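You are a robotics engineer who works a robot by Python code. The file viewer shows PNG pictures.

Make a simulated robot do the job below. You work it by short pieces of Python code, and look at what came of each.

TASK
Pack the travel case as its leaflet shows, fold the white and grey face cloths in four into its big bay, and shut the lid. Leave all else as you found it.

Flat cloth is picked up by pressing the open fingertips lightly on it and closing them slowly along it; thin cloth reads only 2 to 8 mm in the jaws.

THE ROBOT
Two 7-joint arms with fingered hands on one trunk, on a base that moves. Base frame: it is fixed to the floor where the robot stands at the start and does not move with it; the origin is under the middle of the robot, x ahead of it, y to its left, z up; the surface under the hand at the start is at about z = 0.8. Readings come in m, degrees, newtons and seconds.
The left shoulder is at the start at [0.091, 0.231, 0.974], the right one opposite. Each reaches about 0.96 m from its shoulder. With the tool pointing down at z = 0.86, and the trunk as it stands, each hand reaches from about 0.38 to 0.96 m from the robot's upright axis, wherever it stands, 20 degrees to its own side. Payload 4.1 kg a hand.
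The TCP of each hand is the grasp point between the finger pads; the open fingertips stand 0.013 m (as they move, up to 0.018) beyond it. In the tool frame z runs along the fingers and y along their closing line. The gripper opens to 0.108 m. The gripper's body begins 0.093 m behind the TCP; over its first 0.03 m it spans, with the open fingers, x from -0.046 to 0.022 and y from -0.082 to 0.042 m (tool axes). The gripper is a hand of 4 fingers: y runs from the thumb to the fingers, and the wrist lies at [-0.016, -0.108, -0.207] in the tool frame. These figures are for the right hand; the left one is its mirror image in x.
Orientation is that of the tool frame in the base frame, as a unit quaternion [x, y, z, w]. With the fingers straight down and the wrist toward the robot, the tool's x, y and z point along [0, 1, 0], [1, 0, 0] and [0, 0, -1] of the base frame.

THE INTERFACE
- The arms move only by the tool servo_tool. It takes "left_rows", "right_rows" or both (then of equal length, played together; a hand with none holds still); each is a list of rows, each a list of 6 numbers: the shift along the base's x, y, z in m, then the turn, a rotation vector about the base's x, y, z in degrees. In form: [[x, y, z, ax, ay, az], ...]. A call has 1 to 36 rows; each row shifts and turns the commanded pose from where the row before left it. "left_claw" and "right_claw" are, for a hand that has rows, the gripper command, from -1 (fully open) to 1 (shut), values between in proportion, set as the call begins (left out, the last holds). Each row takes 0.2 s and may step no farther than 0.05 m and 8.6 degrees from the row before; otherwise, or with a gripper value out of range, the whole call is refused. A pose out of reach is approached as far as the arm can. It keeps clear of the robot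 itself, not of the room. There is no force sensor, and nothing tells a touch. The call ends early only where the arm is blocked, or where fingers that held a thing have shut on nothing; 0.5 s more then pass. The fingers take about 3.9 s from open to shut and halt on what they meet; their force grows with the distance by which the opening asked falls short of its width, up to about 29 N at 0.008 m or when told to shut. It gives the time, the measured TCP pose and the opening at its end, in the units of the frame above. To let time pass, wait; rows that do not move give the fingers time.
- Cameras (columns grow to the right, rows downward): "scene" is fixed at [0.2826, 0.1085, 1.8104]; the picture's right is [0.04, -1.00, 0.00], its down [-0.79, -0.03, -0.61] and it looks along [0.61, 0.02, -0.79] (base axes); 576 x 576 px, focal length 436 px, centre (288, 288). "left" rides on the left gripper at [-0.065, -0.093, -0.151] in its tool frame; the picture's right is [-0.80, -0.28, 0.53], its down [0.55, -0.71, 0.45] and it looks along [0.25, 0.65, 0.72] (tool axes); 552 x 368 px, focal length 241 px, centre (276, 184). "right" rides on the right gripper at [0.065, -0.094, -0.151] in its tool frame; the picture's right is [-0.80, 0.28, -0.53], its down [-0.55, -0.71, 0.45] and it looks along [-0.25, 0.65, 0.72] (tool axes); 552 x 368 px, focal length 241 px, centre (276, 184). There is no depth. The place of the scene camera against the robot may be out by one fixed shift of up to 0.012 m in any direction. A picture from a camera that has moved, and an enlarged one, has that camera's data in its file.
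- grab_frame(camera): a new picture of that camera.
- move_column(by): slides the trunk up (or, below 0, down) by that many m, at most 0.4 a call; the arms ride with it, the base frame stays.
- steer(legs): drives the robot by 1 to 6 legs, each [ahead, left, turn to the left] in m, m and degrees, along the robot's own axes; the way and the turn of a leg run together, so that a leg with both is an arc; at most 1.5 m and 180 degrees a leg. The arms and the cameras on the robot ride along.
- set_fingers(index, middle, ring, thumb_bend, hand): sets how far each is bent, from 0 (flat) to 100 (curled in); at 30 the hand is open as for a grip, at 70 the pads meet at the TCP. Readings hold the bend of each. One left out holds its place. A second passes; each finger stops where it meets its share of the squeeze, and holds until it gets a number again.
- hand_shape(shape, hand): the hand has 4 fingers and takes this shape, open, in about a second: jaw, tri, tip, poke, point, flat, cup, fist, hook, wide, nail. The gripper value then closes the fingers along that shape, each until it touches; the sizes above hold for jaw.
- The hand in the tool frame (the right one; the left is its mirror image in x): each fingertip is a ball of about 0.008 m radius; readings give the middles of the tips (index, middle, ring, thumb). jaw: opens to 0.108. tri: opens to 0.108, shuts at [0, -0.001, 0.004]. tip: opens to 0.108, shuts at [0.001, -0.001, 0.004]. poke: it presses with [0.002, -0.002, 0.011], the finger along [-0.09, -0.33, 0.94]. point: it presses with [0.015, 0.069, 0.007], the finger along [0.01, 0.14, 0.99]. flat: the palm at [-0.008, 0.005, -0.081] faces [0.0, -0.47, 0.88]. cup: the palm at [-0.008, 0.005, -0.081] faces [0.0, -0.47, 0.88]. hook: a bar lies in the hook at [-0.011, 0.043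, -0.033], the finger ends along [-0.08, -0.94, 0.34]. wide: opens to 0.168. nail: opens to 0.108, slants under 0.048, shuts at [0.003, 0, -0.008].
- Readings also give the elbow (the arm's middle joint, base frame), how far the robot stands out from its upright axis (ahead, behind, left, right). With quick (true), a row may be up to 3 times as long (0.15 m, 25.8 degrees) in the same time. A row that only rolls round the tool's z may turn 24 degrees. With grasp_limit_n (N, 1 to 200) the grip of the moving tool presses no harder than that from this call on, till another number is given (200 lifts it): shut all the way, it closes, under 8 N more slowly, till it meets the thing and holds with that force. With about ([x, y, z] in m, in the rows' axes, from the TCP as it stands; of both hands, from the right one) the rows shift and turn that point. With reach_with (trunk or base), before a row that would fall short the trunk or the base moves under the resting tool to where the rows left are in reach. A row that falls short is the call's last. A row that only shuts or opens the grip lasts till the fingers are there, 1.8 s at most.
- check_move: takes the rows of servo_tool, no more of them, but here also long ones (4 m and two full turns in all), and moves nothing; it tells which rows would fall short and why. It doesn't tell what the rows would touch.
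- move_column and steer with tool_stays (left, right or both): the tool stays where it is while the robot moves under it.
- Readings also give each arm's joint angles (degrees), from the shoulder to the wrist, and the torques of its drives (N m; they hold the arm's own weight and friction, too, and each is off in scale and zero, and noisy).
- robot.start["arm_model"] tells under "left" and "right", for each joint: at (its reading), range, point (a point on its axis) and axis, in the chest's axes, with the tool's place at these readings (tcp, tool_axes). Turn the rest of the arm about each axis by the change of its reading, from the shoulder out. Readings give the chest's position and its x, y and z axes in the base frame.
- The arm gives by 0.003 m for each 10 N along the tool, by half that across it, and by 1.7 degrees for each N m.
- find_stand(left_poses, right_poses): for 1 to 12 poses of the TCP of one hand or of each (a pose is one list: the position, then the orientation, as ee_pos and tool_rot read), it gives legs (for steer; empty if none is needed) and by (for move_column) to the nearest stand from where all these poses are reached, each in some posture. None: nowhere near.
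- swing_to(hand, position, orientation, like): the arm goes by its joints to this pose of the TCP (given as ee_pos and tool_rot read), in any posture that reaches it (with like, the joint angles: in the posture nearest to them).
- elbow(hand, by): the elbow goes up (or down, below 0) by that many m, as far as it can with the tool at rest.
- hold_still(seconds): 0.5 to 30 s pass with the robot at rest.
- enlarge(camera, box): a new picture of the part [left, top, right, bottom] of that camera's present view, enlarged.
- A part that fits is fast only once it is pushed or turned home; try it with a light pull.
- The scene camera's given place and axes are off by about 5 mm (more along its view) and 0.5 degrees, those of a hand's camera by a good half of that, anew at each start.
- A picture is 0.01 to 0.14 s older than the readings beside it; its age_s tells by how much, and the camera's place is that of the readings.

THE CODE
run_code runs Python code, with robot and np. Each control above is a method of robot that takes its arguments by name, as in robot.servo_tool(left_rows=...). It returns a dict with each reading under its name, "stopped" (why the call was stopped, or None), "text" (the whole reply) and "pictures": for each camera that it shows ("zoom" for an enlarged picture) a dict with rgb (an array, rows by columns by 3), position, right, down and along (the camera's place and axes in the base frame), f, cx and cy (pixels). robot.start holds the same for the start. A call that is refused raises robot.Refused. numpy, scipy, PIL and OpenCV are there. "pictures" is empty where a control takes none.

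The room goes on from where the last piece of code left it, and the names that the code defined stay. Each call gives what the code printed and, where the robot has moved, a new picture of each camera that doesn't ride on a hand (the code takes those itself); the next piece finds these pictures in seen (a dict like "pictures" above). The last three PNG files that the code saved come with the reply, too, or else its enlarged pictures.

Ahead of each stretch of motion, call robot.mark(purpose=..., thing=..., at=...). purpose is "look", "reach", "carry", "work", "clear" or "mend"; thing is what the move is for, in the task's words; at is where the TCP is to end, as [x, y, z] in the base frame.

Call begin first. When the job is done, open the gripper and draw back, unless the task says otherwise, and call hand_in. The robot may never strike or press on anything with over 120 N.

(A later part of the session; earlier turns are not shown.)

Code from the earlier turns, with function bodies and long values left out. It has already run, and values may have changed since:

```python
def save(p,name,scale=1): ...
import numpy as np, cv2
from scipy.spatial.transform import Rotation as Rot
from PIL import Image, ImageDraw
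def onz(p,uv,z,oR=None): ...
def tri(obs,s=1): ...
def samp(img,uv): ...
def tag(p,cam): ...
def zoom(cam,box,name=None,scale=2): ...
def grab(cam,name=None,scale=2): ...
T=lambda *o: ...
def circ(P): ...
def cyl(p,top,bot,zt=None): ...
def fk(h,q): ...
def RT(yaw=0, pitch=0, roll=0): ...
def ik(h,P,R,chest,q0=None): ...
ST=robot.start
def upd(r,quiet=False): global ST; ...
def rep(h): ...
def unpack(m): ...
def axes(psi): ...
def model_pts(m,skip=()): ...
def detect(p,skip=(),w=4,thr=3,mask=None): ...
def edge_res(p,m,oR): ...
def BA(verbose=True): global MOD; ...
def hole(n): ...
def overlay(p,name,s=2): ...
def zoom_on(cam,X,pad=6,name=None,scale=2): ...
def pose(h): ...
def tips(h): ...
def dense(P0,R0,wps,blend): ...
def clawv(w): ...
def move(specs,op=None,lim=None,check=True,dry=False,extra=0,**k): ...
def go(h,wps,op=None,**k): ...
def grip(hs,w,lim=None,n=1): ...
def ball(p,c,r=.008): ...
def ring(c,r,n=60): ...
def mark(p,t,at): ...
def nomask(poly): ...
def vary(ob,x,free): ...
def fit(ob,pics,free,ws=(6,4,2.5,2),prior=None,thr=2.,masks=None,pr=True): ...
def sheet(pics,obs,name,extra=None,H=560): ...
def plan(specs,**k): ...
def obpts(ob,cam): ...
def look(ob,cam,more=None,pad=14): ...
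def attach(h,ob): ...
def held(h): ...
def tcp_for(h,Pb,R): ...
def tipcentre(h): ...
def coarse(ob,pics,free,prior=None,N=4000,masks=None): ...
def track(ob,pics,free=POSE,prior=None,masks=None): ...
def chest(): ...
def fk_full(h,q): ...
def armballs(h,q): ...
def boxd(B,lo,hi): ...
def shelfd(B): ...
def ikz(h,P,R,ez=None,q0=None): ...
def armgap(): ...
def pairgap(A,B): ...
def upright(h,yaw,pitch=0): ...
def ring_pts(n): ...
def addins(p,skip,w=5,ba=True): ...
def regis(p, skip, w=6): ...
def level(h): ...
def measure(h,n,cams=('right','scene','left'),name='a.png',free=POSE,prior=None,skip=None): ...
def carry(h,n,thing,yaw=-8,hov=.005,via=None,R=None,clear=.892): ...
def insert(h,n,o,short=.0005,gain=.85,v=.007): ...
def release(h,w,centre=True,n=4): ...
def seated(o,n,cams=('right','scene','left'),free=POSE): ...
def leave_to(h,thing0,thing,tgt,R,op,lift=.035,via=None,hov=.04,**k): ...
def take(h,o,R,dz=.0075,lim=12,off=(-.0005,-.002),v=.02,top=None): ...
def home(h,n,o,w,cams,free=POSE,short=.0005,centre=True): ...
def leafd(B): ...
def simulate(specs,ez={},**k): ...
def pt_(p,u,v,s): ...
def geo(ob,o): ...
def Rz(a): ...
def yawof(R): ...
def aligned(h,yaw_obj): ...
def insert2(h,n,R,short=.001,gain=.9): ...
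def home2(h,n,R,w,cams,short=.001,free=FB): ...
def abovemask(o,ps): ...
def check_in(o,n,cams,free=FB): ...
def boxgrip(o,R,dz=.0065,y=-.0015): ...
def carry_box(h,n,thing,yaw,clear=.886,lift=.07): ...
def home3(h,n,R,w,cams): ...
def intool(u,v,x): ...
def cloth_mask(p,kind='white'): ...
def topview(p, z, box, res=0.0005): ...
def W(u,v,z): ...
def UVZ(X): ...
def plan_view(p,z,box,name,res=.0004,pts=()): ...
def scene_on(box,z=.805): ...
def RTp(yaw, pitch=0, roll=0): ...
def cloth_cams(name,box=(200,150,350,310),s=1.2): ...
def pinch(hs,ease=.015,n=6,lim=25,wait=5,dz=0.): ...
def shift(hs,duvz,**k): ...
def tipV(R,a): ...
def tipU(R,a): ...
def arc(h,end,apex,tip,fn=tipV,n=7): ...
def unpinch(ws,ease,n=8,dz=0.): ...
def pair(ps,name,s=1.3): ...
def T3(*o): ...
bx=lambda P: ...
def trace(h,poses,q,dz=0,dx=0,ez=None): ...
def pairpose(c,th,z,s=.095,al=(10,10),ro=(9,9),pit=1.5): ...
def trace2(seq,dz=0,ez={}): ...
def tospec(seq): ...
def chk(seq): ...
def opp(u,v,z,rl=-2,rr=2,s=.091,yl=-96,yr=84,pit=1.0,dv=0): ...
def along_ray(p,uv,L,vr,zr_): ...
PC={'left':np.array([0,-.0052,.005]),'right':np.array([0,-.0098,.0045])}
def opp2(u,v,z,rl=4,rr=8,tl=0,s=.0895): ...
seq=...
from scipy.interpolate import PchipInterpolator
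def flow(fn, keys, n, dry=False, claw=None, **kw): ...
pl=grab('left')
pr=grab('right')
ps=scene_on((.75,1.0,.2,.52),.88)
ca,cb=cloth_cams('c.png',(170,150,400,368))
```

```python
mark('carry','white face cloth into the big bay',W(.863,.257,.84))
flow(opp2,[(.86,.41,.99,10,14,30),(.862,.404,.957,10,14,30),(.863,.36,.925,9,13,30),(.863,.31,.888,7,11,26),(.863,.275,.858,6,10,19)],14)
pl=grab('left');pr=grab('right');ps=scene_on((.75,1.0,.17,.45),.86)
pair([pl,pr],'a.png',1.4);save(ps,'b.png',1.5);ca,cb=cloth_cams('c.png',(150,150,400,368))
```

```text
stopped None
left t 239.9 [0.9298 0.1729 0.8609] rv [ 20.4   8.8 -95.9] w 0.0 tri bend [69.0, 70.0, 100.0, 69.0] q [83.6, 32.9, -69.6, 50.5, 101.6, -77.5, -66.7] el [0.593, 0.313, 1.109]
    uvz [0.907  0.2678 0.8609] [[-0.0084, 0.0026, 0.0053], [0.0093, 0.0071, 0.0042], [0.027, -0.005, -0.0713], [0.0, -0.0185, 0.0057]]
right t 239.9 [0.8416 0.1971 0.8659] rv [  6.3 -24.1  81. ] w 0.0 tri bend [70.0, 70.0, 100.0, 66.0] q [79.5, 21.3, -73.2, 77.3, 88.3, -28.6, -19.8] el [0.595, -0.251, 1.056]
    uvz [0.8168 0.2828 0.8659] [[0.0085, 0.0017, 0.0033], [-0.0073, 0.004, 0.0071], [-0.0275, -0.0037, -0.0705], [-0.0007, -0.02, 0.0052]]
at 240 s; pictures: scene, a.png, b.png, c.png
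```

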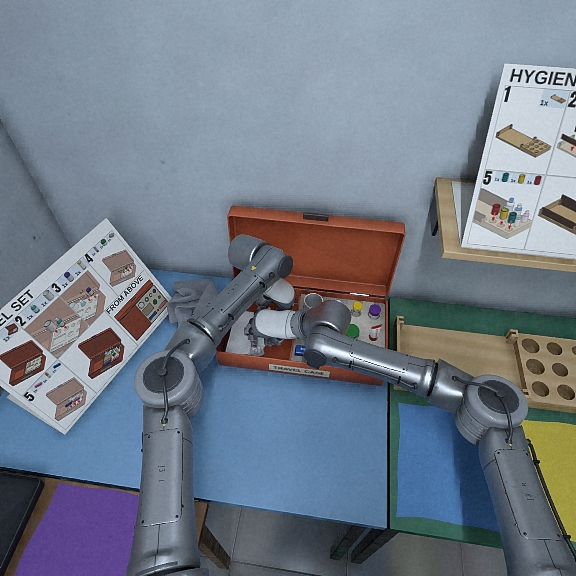

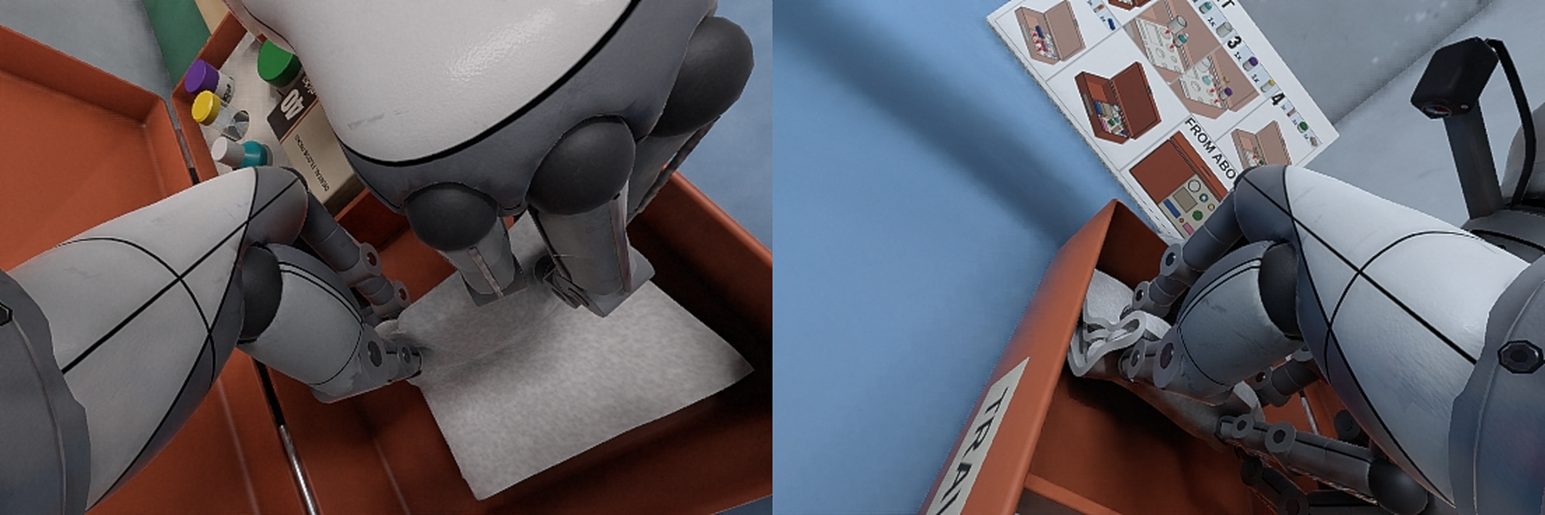

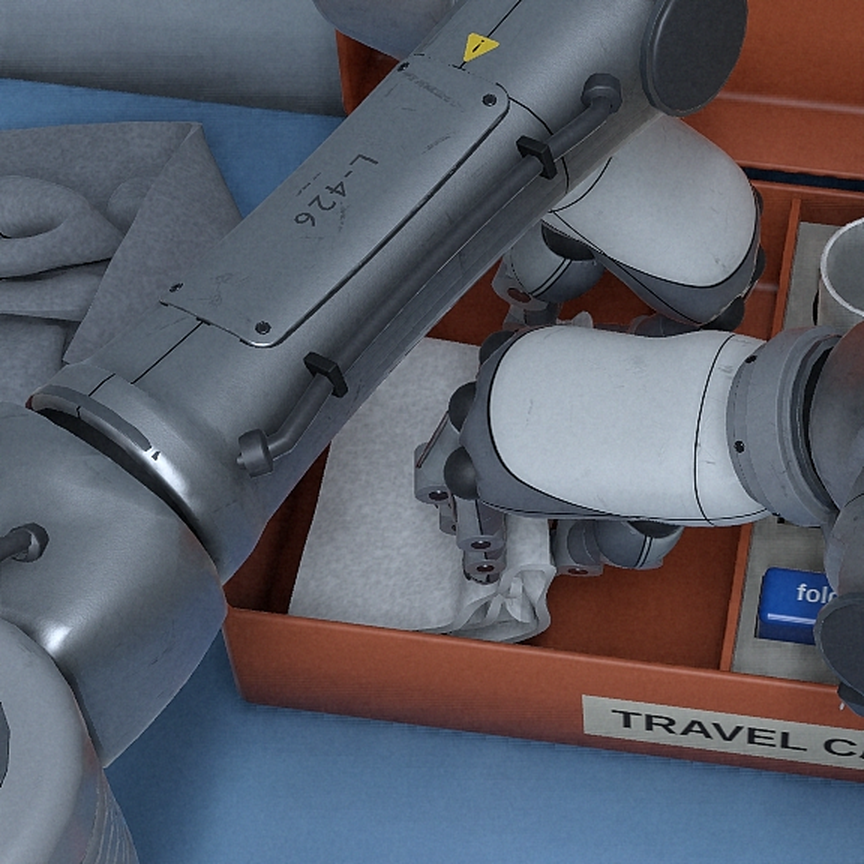

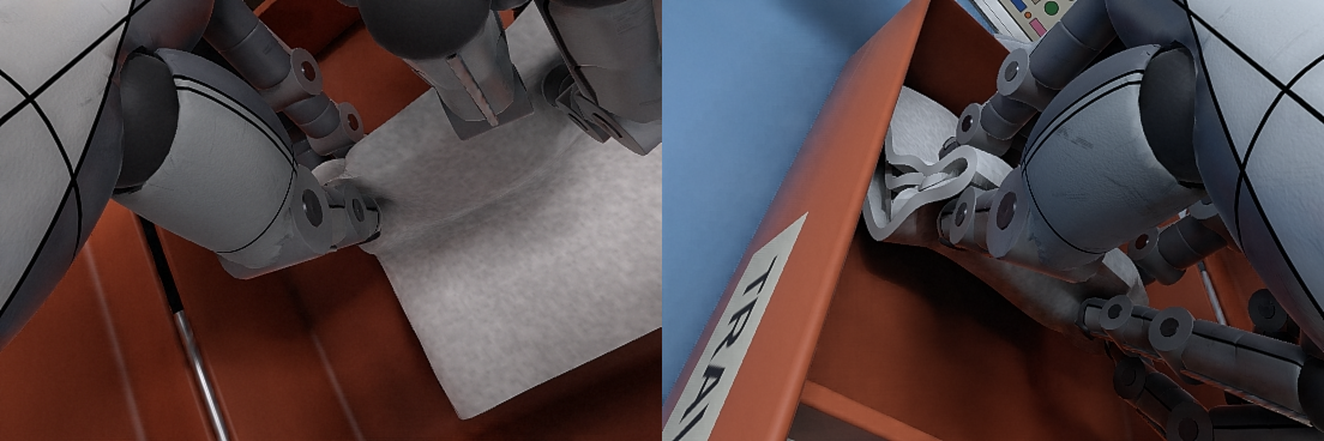

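```python
def on_v(p,uv,v):
    return min([UVZ(onz(p,np.array(uv,float),z)) for z in np.arange(.80,.9,.0005)],key=lambda X:abs(X[1]-v))
print(on_v(pl,(480/1.4,500/1.4),.373),on_v(pl,(752/1.4,370/1.4),.373))
flow(opp2,[(.863,.275,.858,6,10,19),(.864,.262,.848,5.5,9.5,15),(.865,.254,.838,5,9,12)],5)
pl=grab('left');pr=grab('right');ps=scene_on((.75,1.0,.17,.45),.86)
pair([pl,pr],'a.png',1.4);save(ps,'b.png',1.5);ca,cb=cloth_cams('c.png',(150,150,400,368))
```

```text
[0.9401 0.3717 0.8   ] [0.7848 0.3672 0.8   ]
stopped None
left t 241.4 [0.9306 0.154  0.8419] rv [ 12.6   3.9 -96.3] w 0.0 tri bend [68.0, 70.0, 100.0, 68.0] q [81.8, 29.6, -64.9, 42.5, 105.6, -77.9, -72.4] el [0.596, 0.296, 1.092]
    uvz [0.9098 0.2491 0.8419] [[-0.0102, 0.0043, 0.0056], [0.0093, 0.0071, 0.0042], [0.027, -0.005, -0.0713], [0.0003, -0.0183, 0.0047]]
right t 241.4 [0.842  0.1779 0.8449] rv [  2.6 -17.2  82.9] w 0.0 tri bend [70.0, 70.0, 100.0, 67.0] q [81.4, 20.8, -75.1, 74.4, 92.9, -34.8, -23.0] el [0.597, -0.244, 1.066]
    uvz [0.8192 0.2637 0.8449] [[0.0093, 0.0004, 0.0045], [-0.0065, 0.003, 0.0064], [-0.0275, -0.0037, -0.0705], [-0.0007, -0.02, 0.0052]]
at 241 s; pictures: scene, a.png, b.png, c.png
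```

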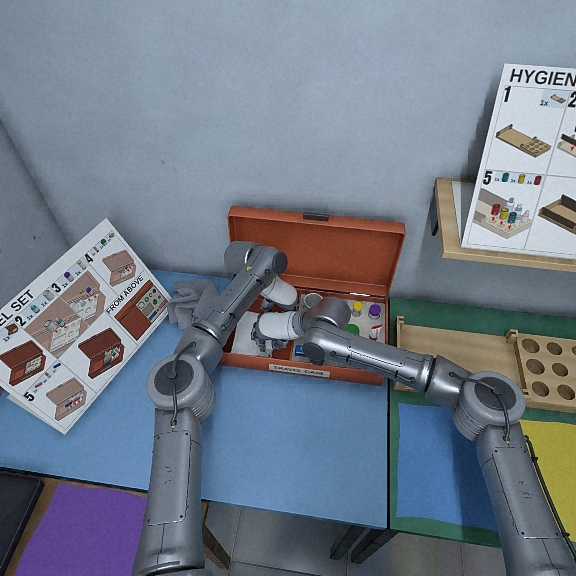

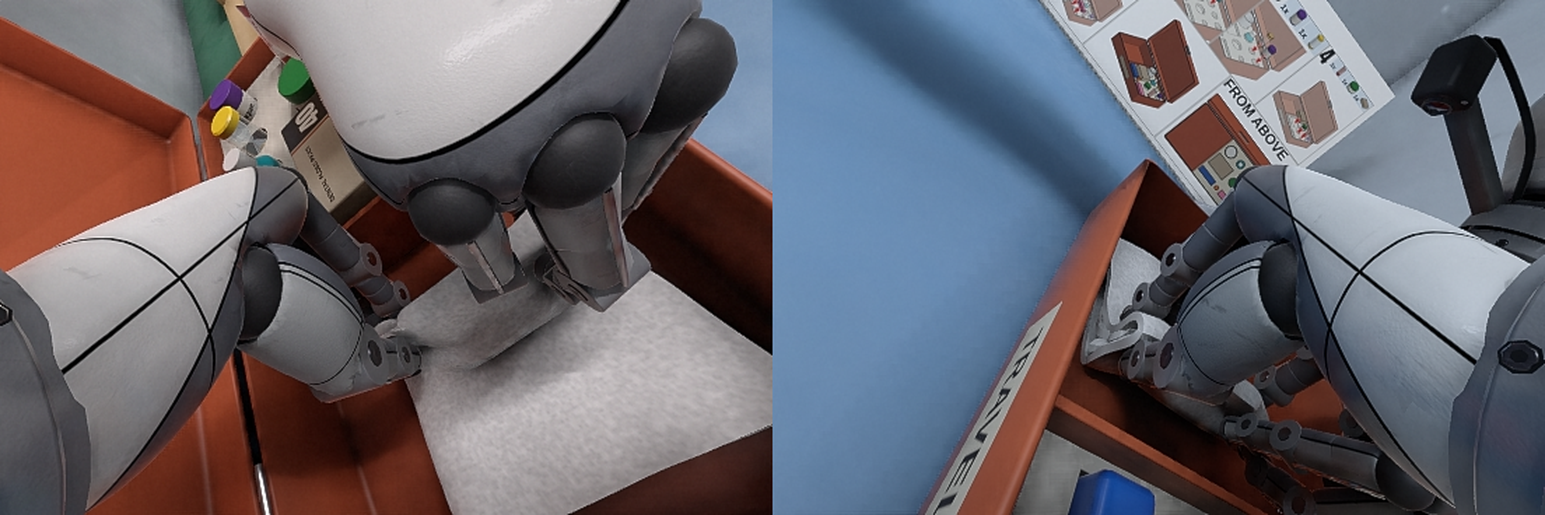

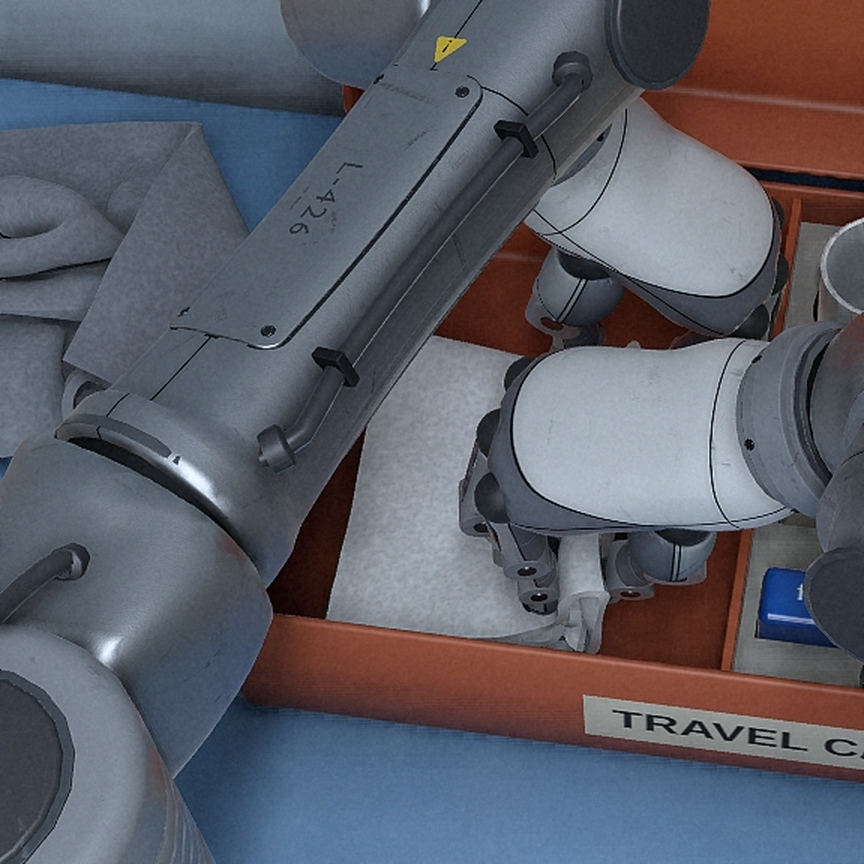

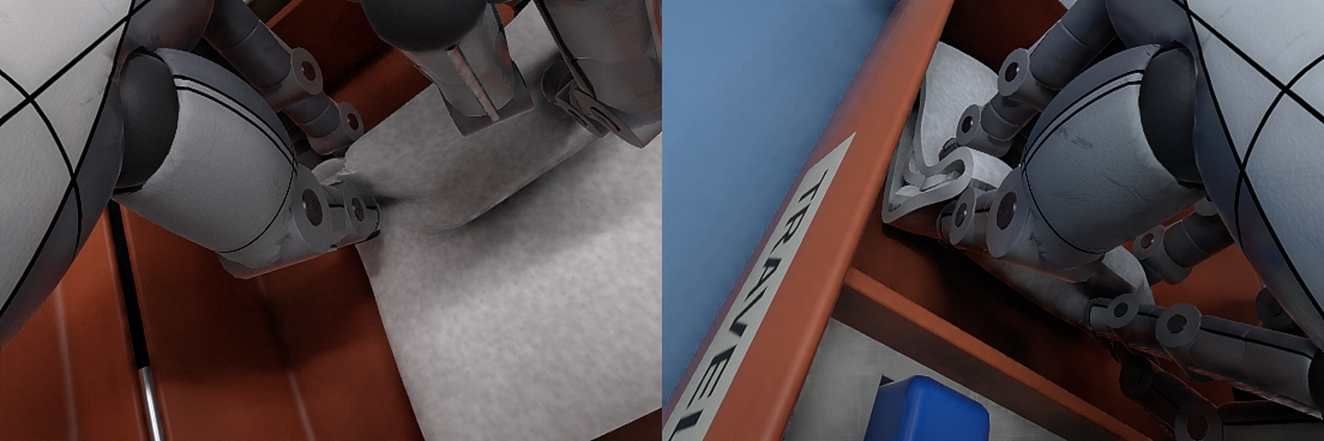

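```python
mark('clear','white face cloth',W(.865,.245,.91))
a={}
for h in('left','right'):
    dv0=-.003 if h=='right' else .003
    rows=[list(W(0,dv0/6,0))+[0,0,0]]*6+[list(W(0,0,.006))+[0,0,0]]*2+[list(W(0,-.003,.008))+[0,0,0]]*3+[list(W(0,-.002,.014))+[0,0,0]]*2
    a[h+'_rows']=[[float(x) for x in r] for r in rows];a[h+'_claw']=clawv(.033)
r=robot.servo_tool(**a);upd(r);print(r['stopped']);rep('left');rep('right')
pl=grab('left');pr=grab('right');ps=scene_on((.75,1.0,.17,.45),.86)
pair([pl,pr],'a.png',1.4);save(ps,'b.png',1.5);ca,cb=cloth_cams('c.png',(150,150,400,368))
```

```text
None
left t 245.9 [0.9278 0.1442 0.9053] rv [ 12.6   3.8 -96.4] w 0.0255 tri bend [61.0, 63.0, 96.0, 60.0] q [86.2, 31.9, -65.4, 45.8, 108.0, -80.7, -68.5] el [0.596, 0.301, 1.129]
right t 245.9 [0.8382 0.1613 0.9095] rv [  2.6 -17.   82.7] w 0.0309 tri bend [58.0, 58.0, 95.0, 59.0] q [85.1, 25.6, -73.0, 79.7, 94.4, -38.3, -19.6] el [0.599, -0.267, 1.105]
at 246 s; pictures: scene, a.png, b.png, c.png
```

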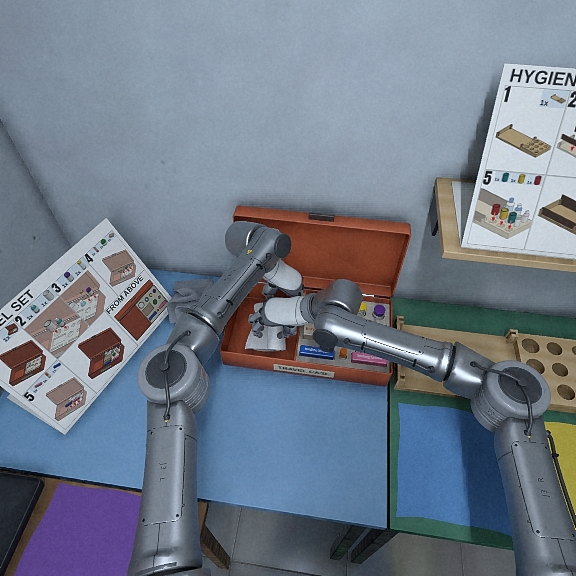

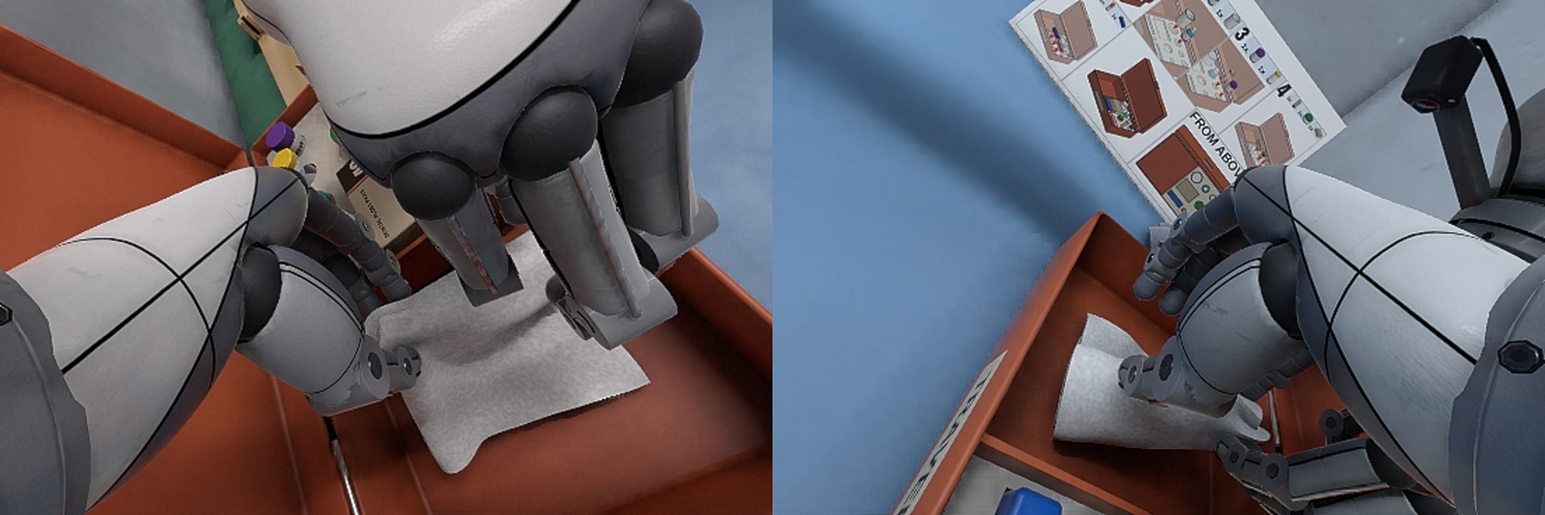

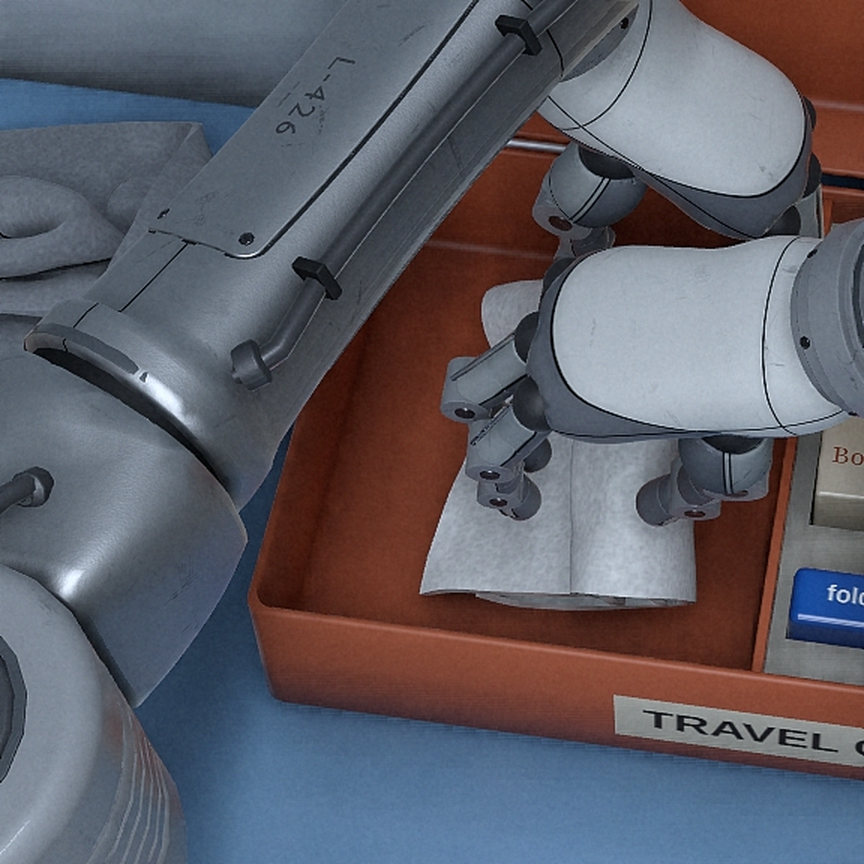

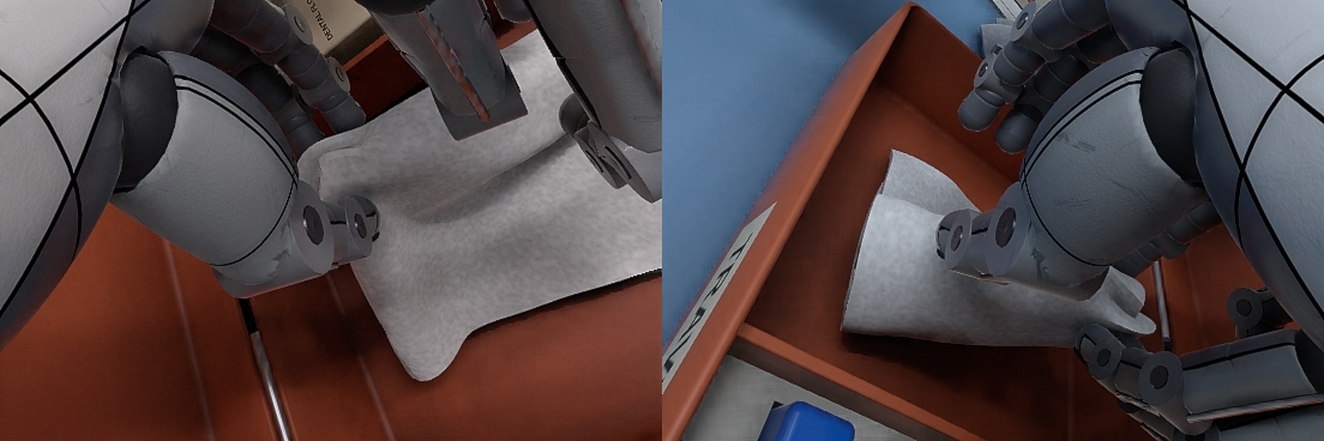

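```python
print(ST['left_fingertips'],ST['right_fingertips'])
r=robot.grab_frame(camera='left')
zl=zoom('left',[220,170,400,350],'a.png',1.6);zr=zoom('right',[190,215,400,355],'b.png',2)
zs=zoom('scene',[215,275,315,375],'c.png',1.6)
for h in('left','right'): print(h,[UVZ(x).round(3) for x in tips(h)])
```

```text
[[-0.01, 0.0208, 0.0037], [0.01, 0.0178, 0.0033], [0.0273, -0.0076, -0.0609], [0.0004, -0.0199, 0.0027]] [[0.0087, 0.0238, 0.0042], [-0.0092, 0.0237, 0.0039], [-0.0275, -0.0079, -0.06], [-0.0021, -0.025, 0.0034]]
left [array([0.898, 0.22 , 0.897]), array([0.918, 0.222, 0.9  ]), array([0.93 , 0.235, 0.969]), array([0.909, 0.259, 0.906])]
right [array([0.809, 0.271, 0.91 ]), array([0.827, 0.271, 0.912]), array([0.835, 0.225, 0.97 ]), array([0.82 , 0.223, 0.901])]
at 246 s; pictures: a.png, b.png, c.png
```

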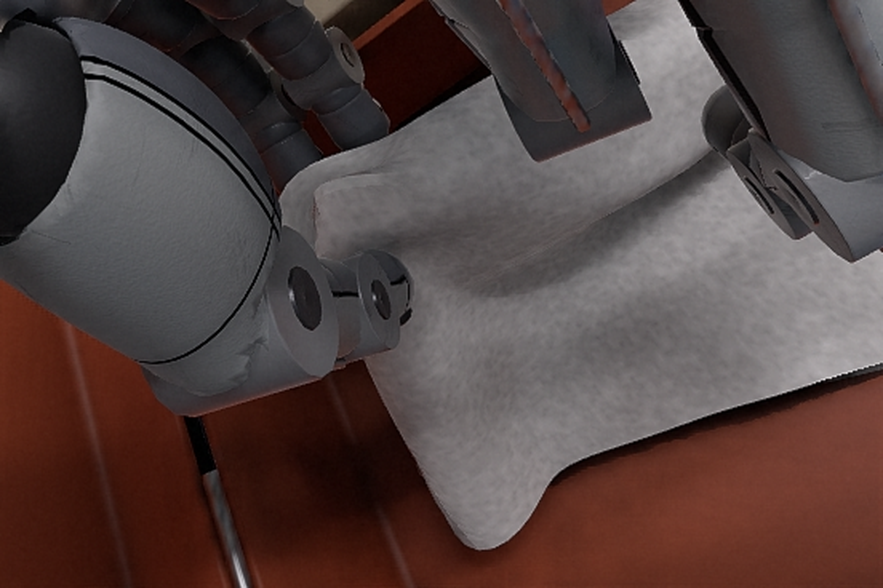

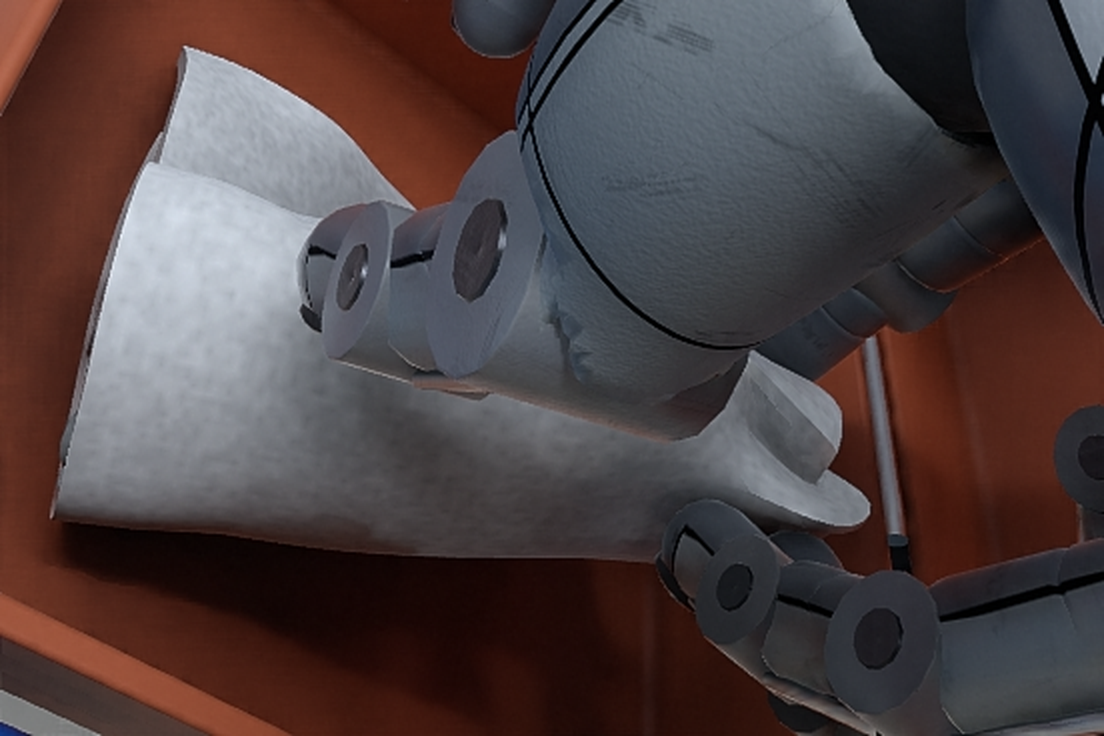

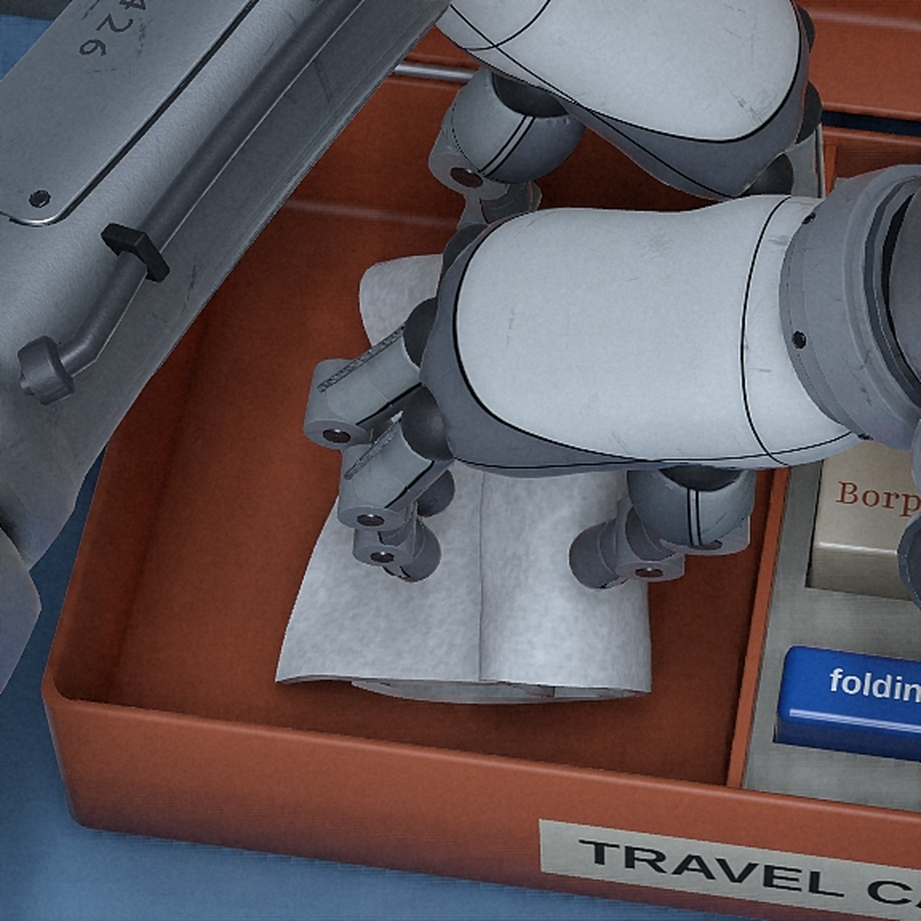

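```python
for n_,s_,r_ in[('left corner',(276,682),(186,47)),('pleat',(482,680),(150,163)),('right',(650,692),(53,518))]:
    X=tri([(zs,s_[0]/1.6,s_[1]/1.6),(zr,r_[0]/2,r_[1]/2)]);print(n_,X[1],UVZ(X[0]))
X=tri([(zs,365/1.6,275/1.6),(zl,485/1.6,548/1.6)]);print('far-left',X[1],UVZ(X[0]))
ps=scene_on((.74,1.03,-.08,.42),.86);plan_view(ps,.868,(.74,1.03,-.08,.42),'a.png',res=.0005)
pl=grab('left');plan_view(pl,.815,(.76,1.0,.17,.39),'b.png',res=.0003)
```

```text
left corner [0.4, 0.4] [0.8192 0.316  0.814 ]
pleat [0.0, 0.0] [0.8039 0.2534 0.8561]
right [0.1, 0.1] [0.8224 0.2103 0.8284]
far-left [0.4, 0.4] [0.9471 0.3143 0.8331]
at 246 s; pictures: a.png, b.png
```

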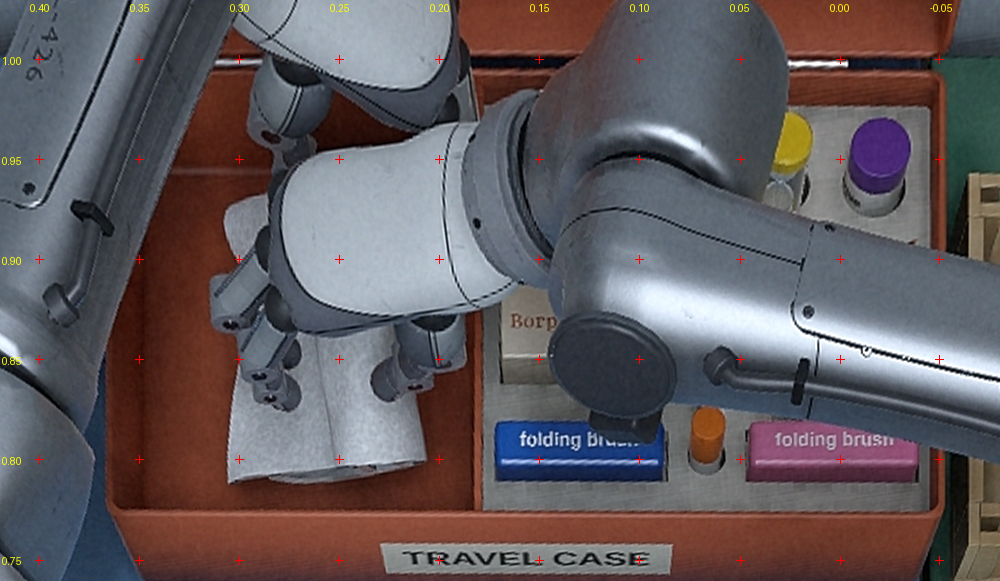

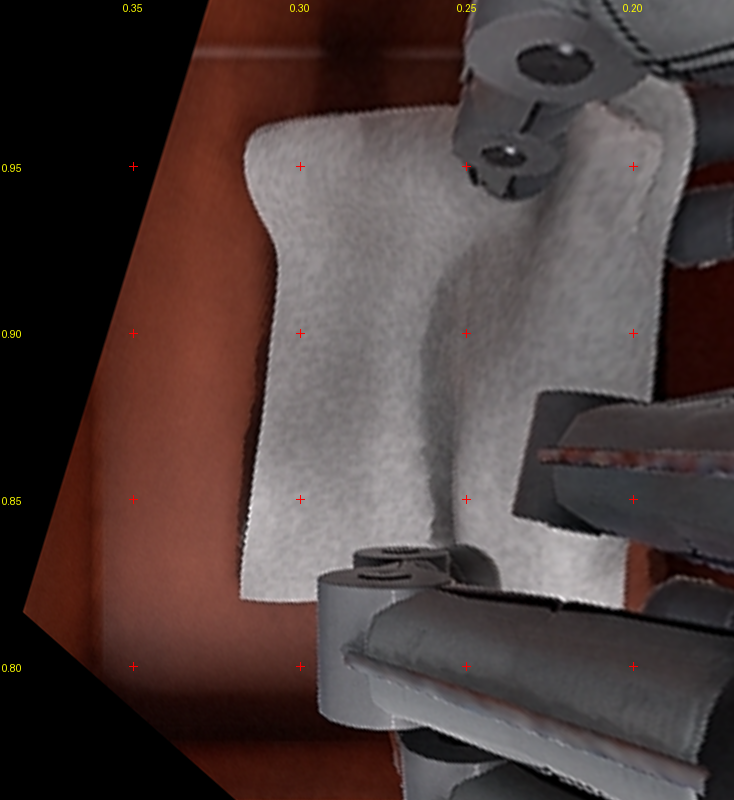

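```python
def match_line(pa,a,pb,b0,b1):
    best=None
    for t in np.linspace(0,1,200):
        b=np.array(b0)+(np.array(b1)-np.array(b0))*t;X=tri([(pa,*a),(pb,*b)])
        if best is None or sum(X[1])<sum(best[1]): best=X
    return UVZ(best[0]),best[1]
for a_ in[(150,163),(200,175),(250,197),(310,217)]:
    print(match_line(zr,np.array(a_)/2,zs,np.array((482,690))/1.6,np.array((482,400))/1.6))
for a_ in[(60,520),(200,538),(400,555),(600,558)]:
    print('back',match_line(zr,np.array(a_)/2,zs,np.array((651,700))/1.6,np.array((632,450))/1.6))
for h in('left','right'):
    P,R=pose(h);print(h,UVZ(P))
```

```text
(array([0.804 , 0.2534, 0.8561]), [0.0, 0.0])
(array([0.8118, 0.2547, 0.8589]), [0.1, 0.1])
(array([0.822 , 0.2564, 0.8592]), [0.1, 0.1])
(array([0.8334, 0.2583, 0.8613]), [0.1, 0.1])
back (array([0.8236, 0.2104, 0.8285]), [0.0, 0.0])
back (array([0.8453, 0.2153, 0.8339]), [0.1, 0.1])
back (array([0.8775, 0.2227, 0.846 ]), [0.0, 0.0])
back (array([0.8695, 0.2163, 0.8899]), [8.8, 8.8])
left [0.908  0.2391 0.9053]
right [0.8171 0.2468 0.9095]
at 246 s; pictures: none, as the robot has not moved
```

```python
mark('mend','white face cloth: pinch its fold again',W(.825,.247,.853))
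Rr=tipU(RTp(84,1,-9),-6)
sp={'right':[(W(.819,.248,.892),tipU(RTp(84,1,-9),2)),(W(.825,.248,.853),Rr)]}
simulate(sp);move(sp,op={'right':.046},v=.012,lim=30)
print(ST['right_fingertips'],[UVZ(x).round(3) for x in tips('right')])
pl=grab('left');pr=grab('right');zs=zoom('scene',[215,275,315,375],'b.png',1.5)
pair([pl,pr],'a.png',1.4);ca,cb=cloth_cams('c.png',(150,150,400,368))
```

```text
right n 5 ikerr 0.0 shelf 0.138 leaf 0.265 lowest 0.982 q [ 90.  15. -79.  64.  95. -51. -23.]
arms gap 0.013
right t 247.8 [0.8459 0.1616 0.8529] rv [-11.   -2.1  84.5] w 0.0449 tri bend [53.0, 53.0, 95.0, 54.0] q [89.4, 15.0, -78.9, 65.2, 94.0, -51.2, -21.7] el [0.598, -0.19, 1.11]
   err mm [-0.3 -0.  -0.1]
[[0.0097, 0.0314, 0.004], [-0.0087, 0.03, 0.0038], [-0.0275, -0.0079, -0.06], [-0.0029, -0.0317, 0.0035]] [array([0.816, 0.279, 0.845]), array([0.834, 0.278, 0.848]), array([0.843, 0.246, 0.917]), array([0.828, 0.216, 0.853])]
at 248 s; pictures: scene, b.png, a.png, c.png
```

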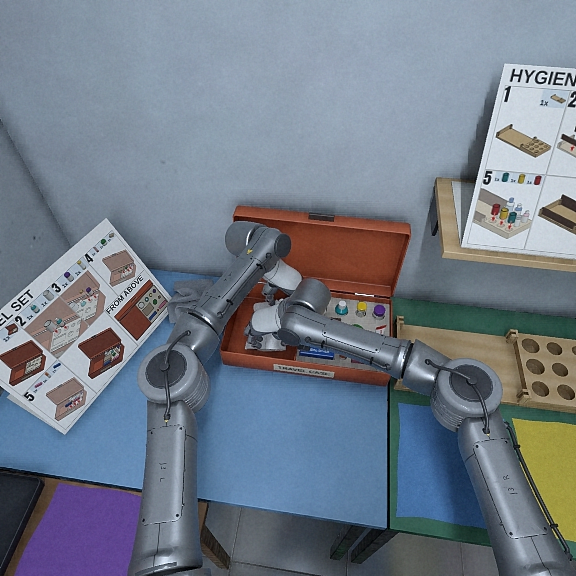

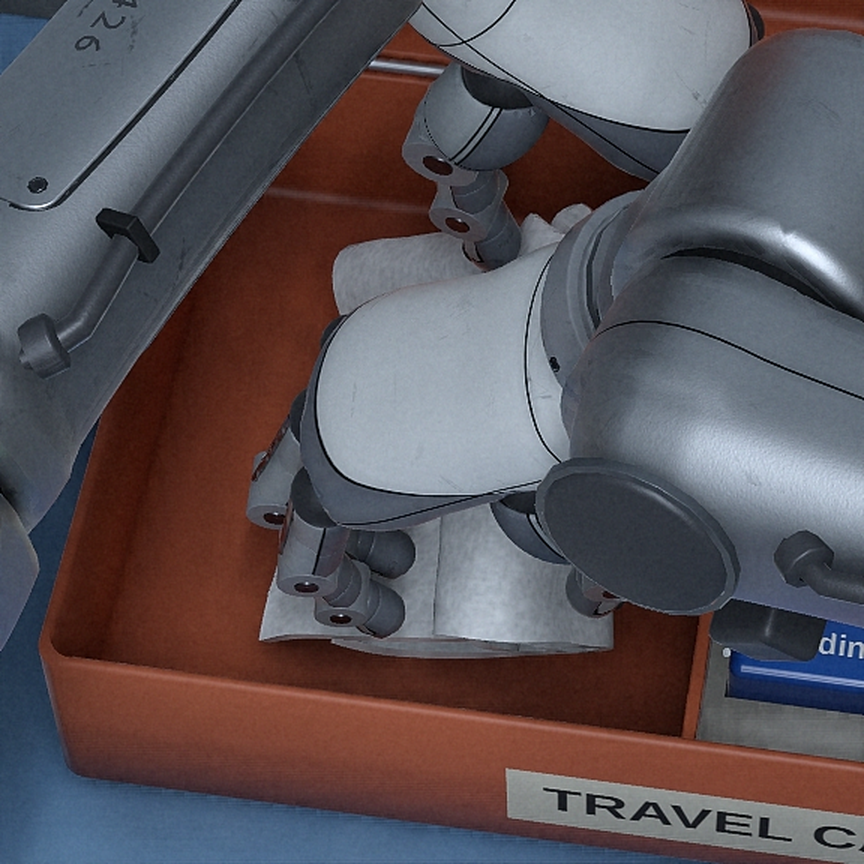

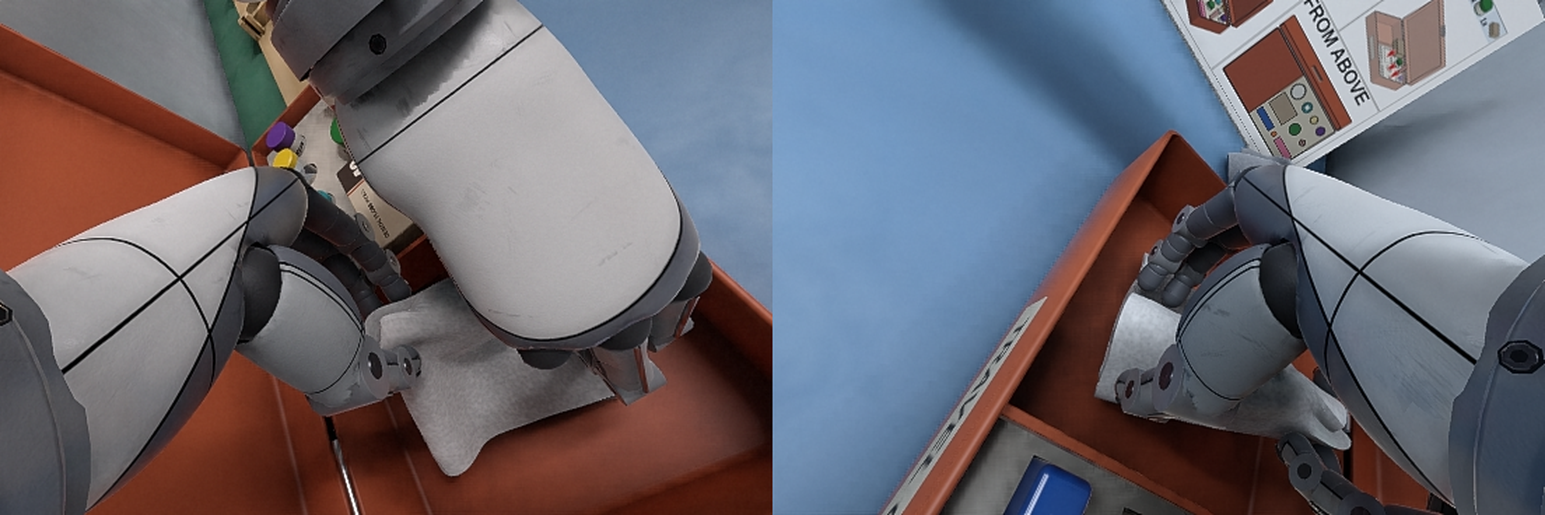

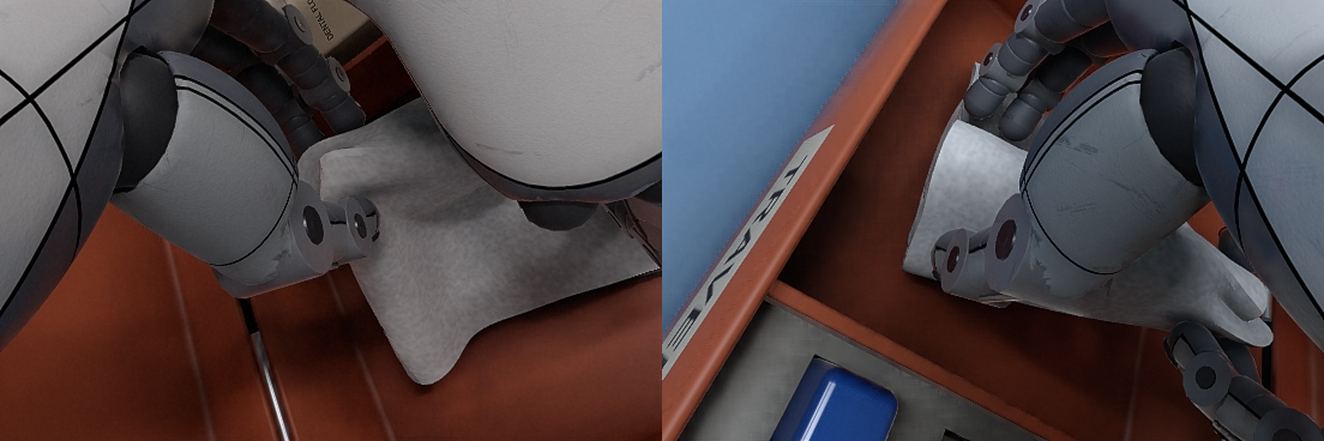

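```python
z1_=zoom('scene',[240,325,292,360],'a.png',2);z2_=zoom('right',[215,195,300,295],'b.png',2)
z3_=zoom('scene',[244,326,290,358])
a_=z3_['rgb'].astype(float);a_=np.clip((a_-50)*1.8,0,255).astype('uint8');Image.fromarray(a_).resize((a_.shape[1]*2,a_.shape[0]*2),Image.LANCZOS).save('c.png')
```

```text
at 248 s; pictures: a.png, b.png, c.png
```

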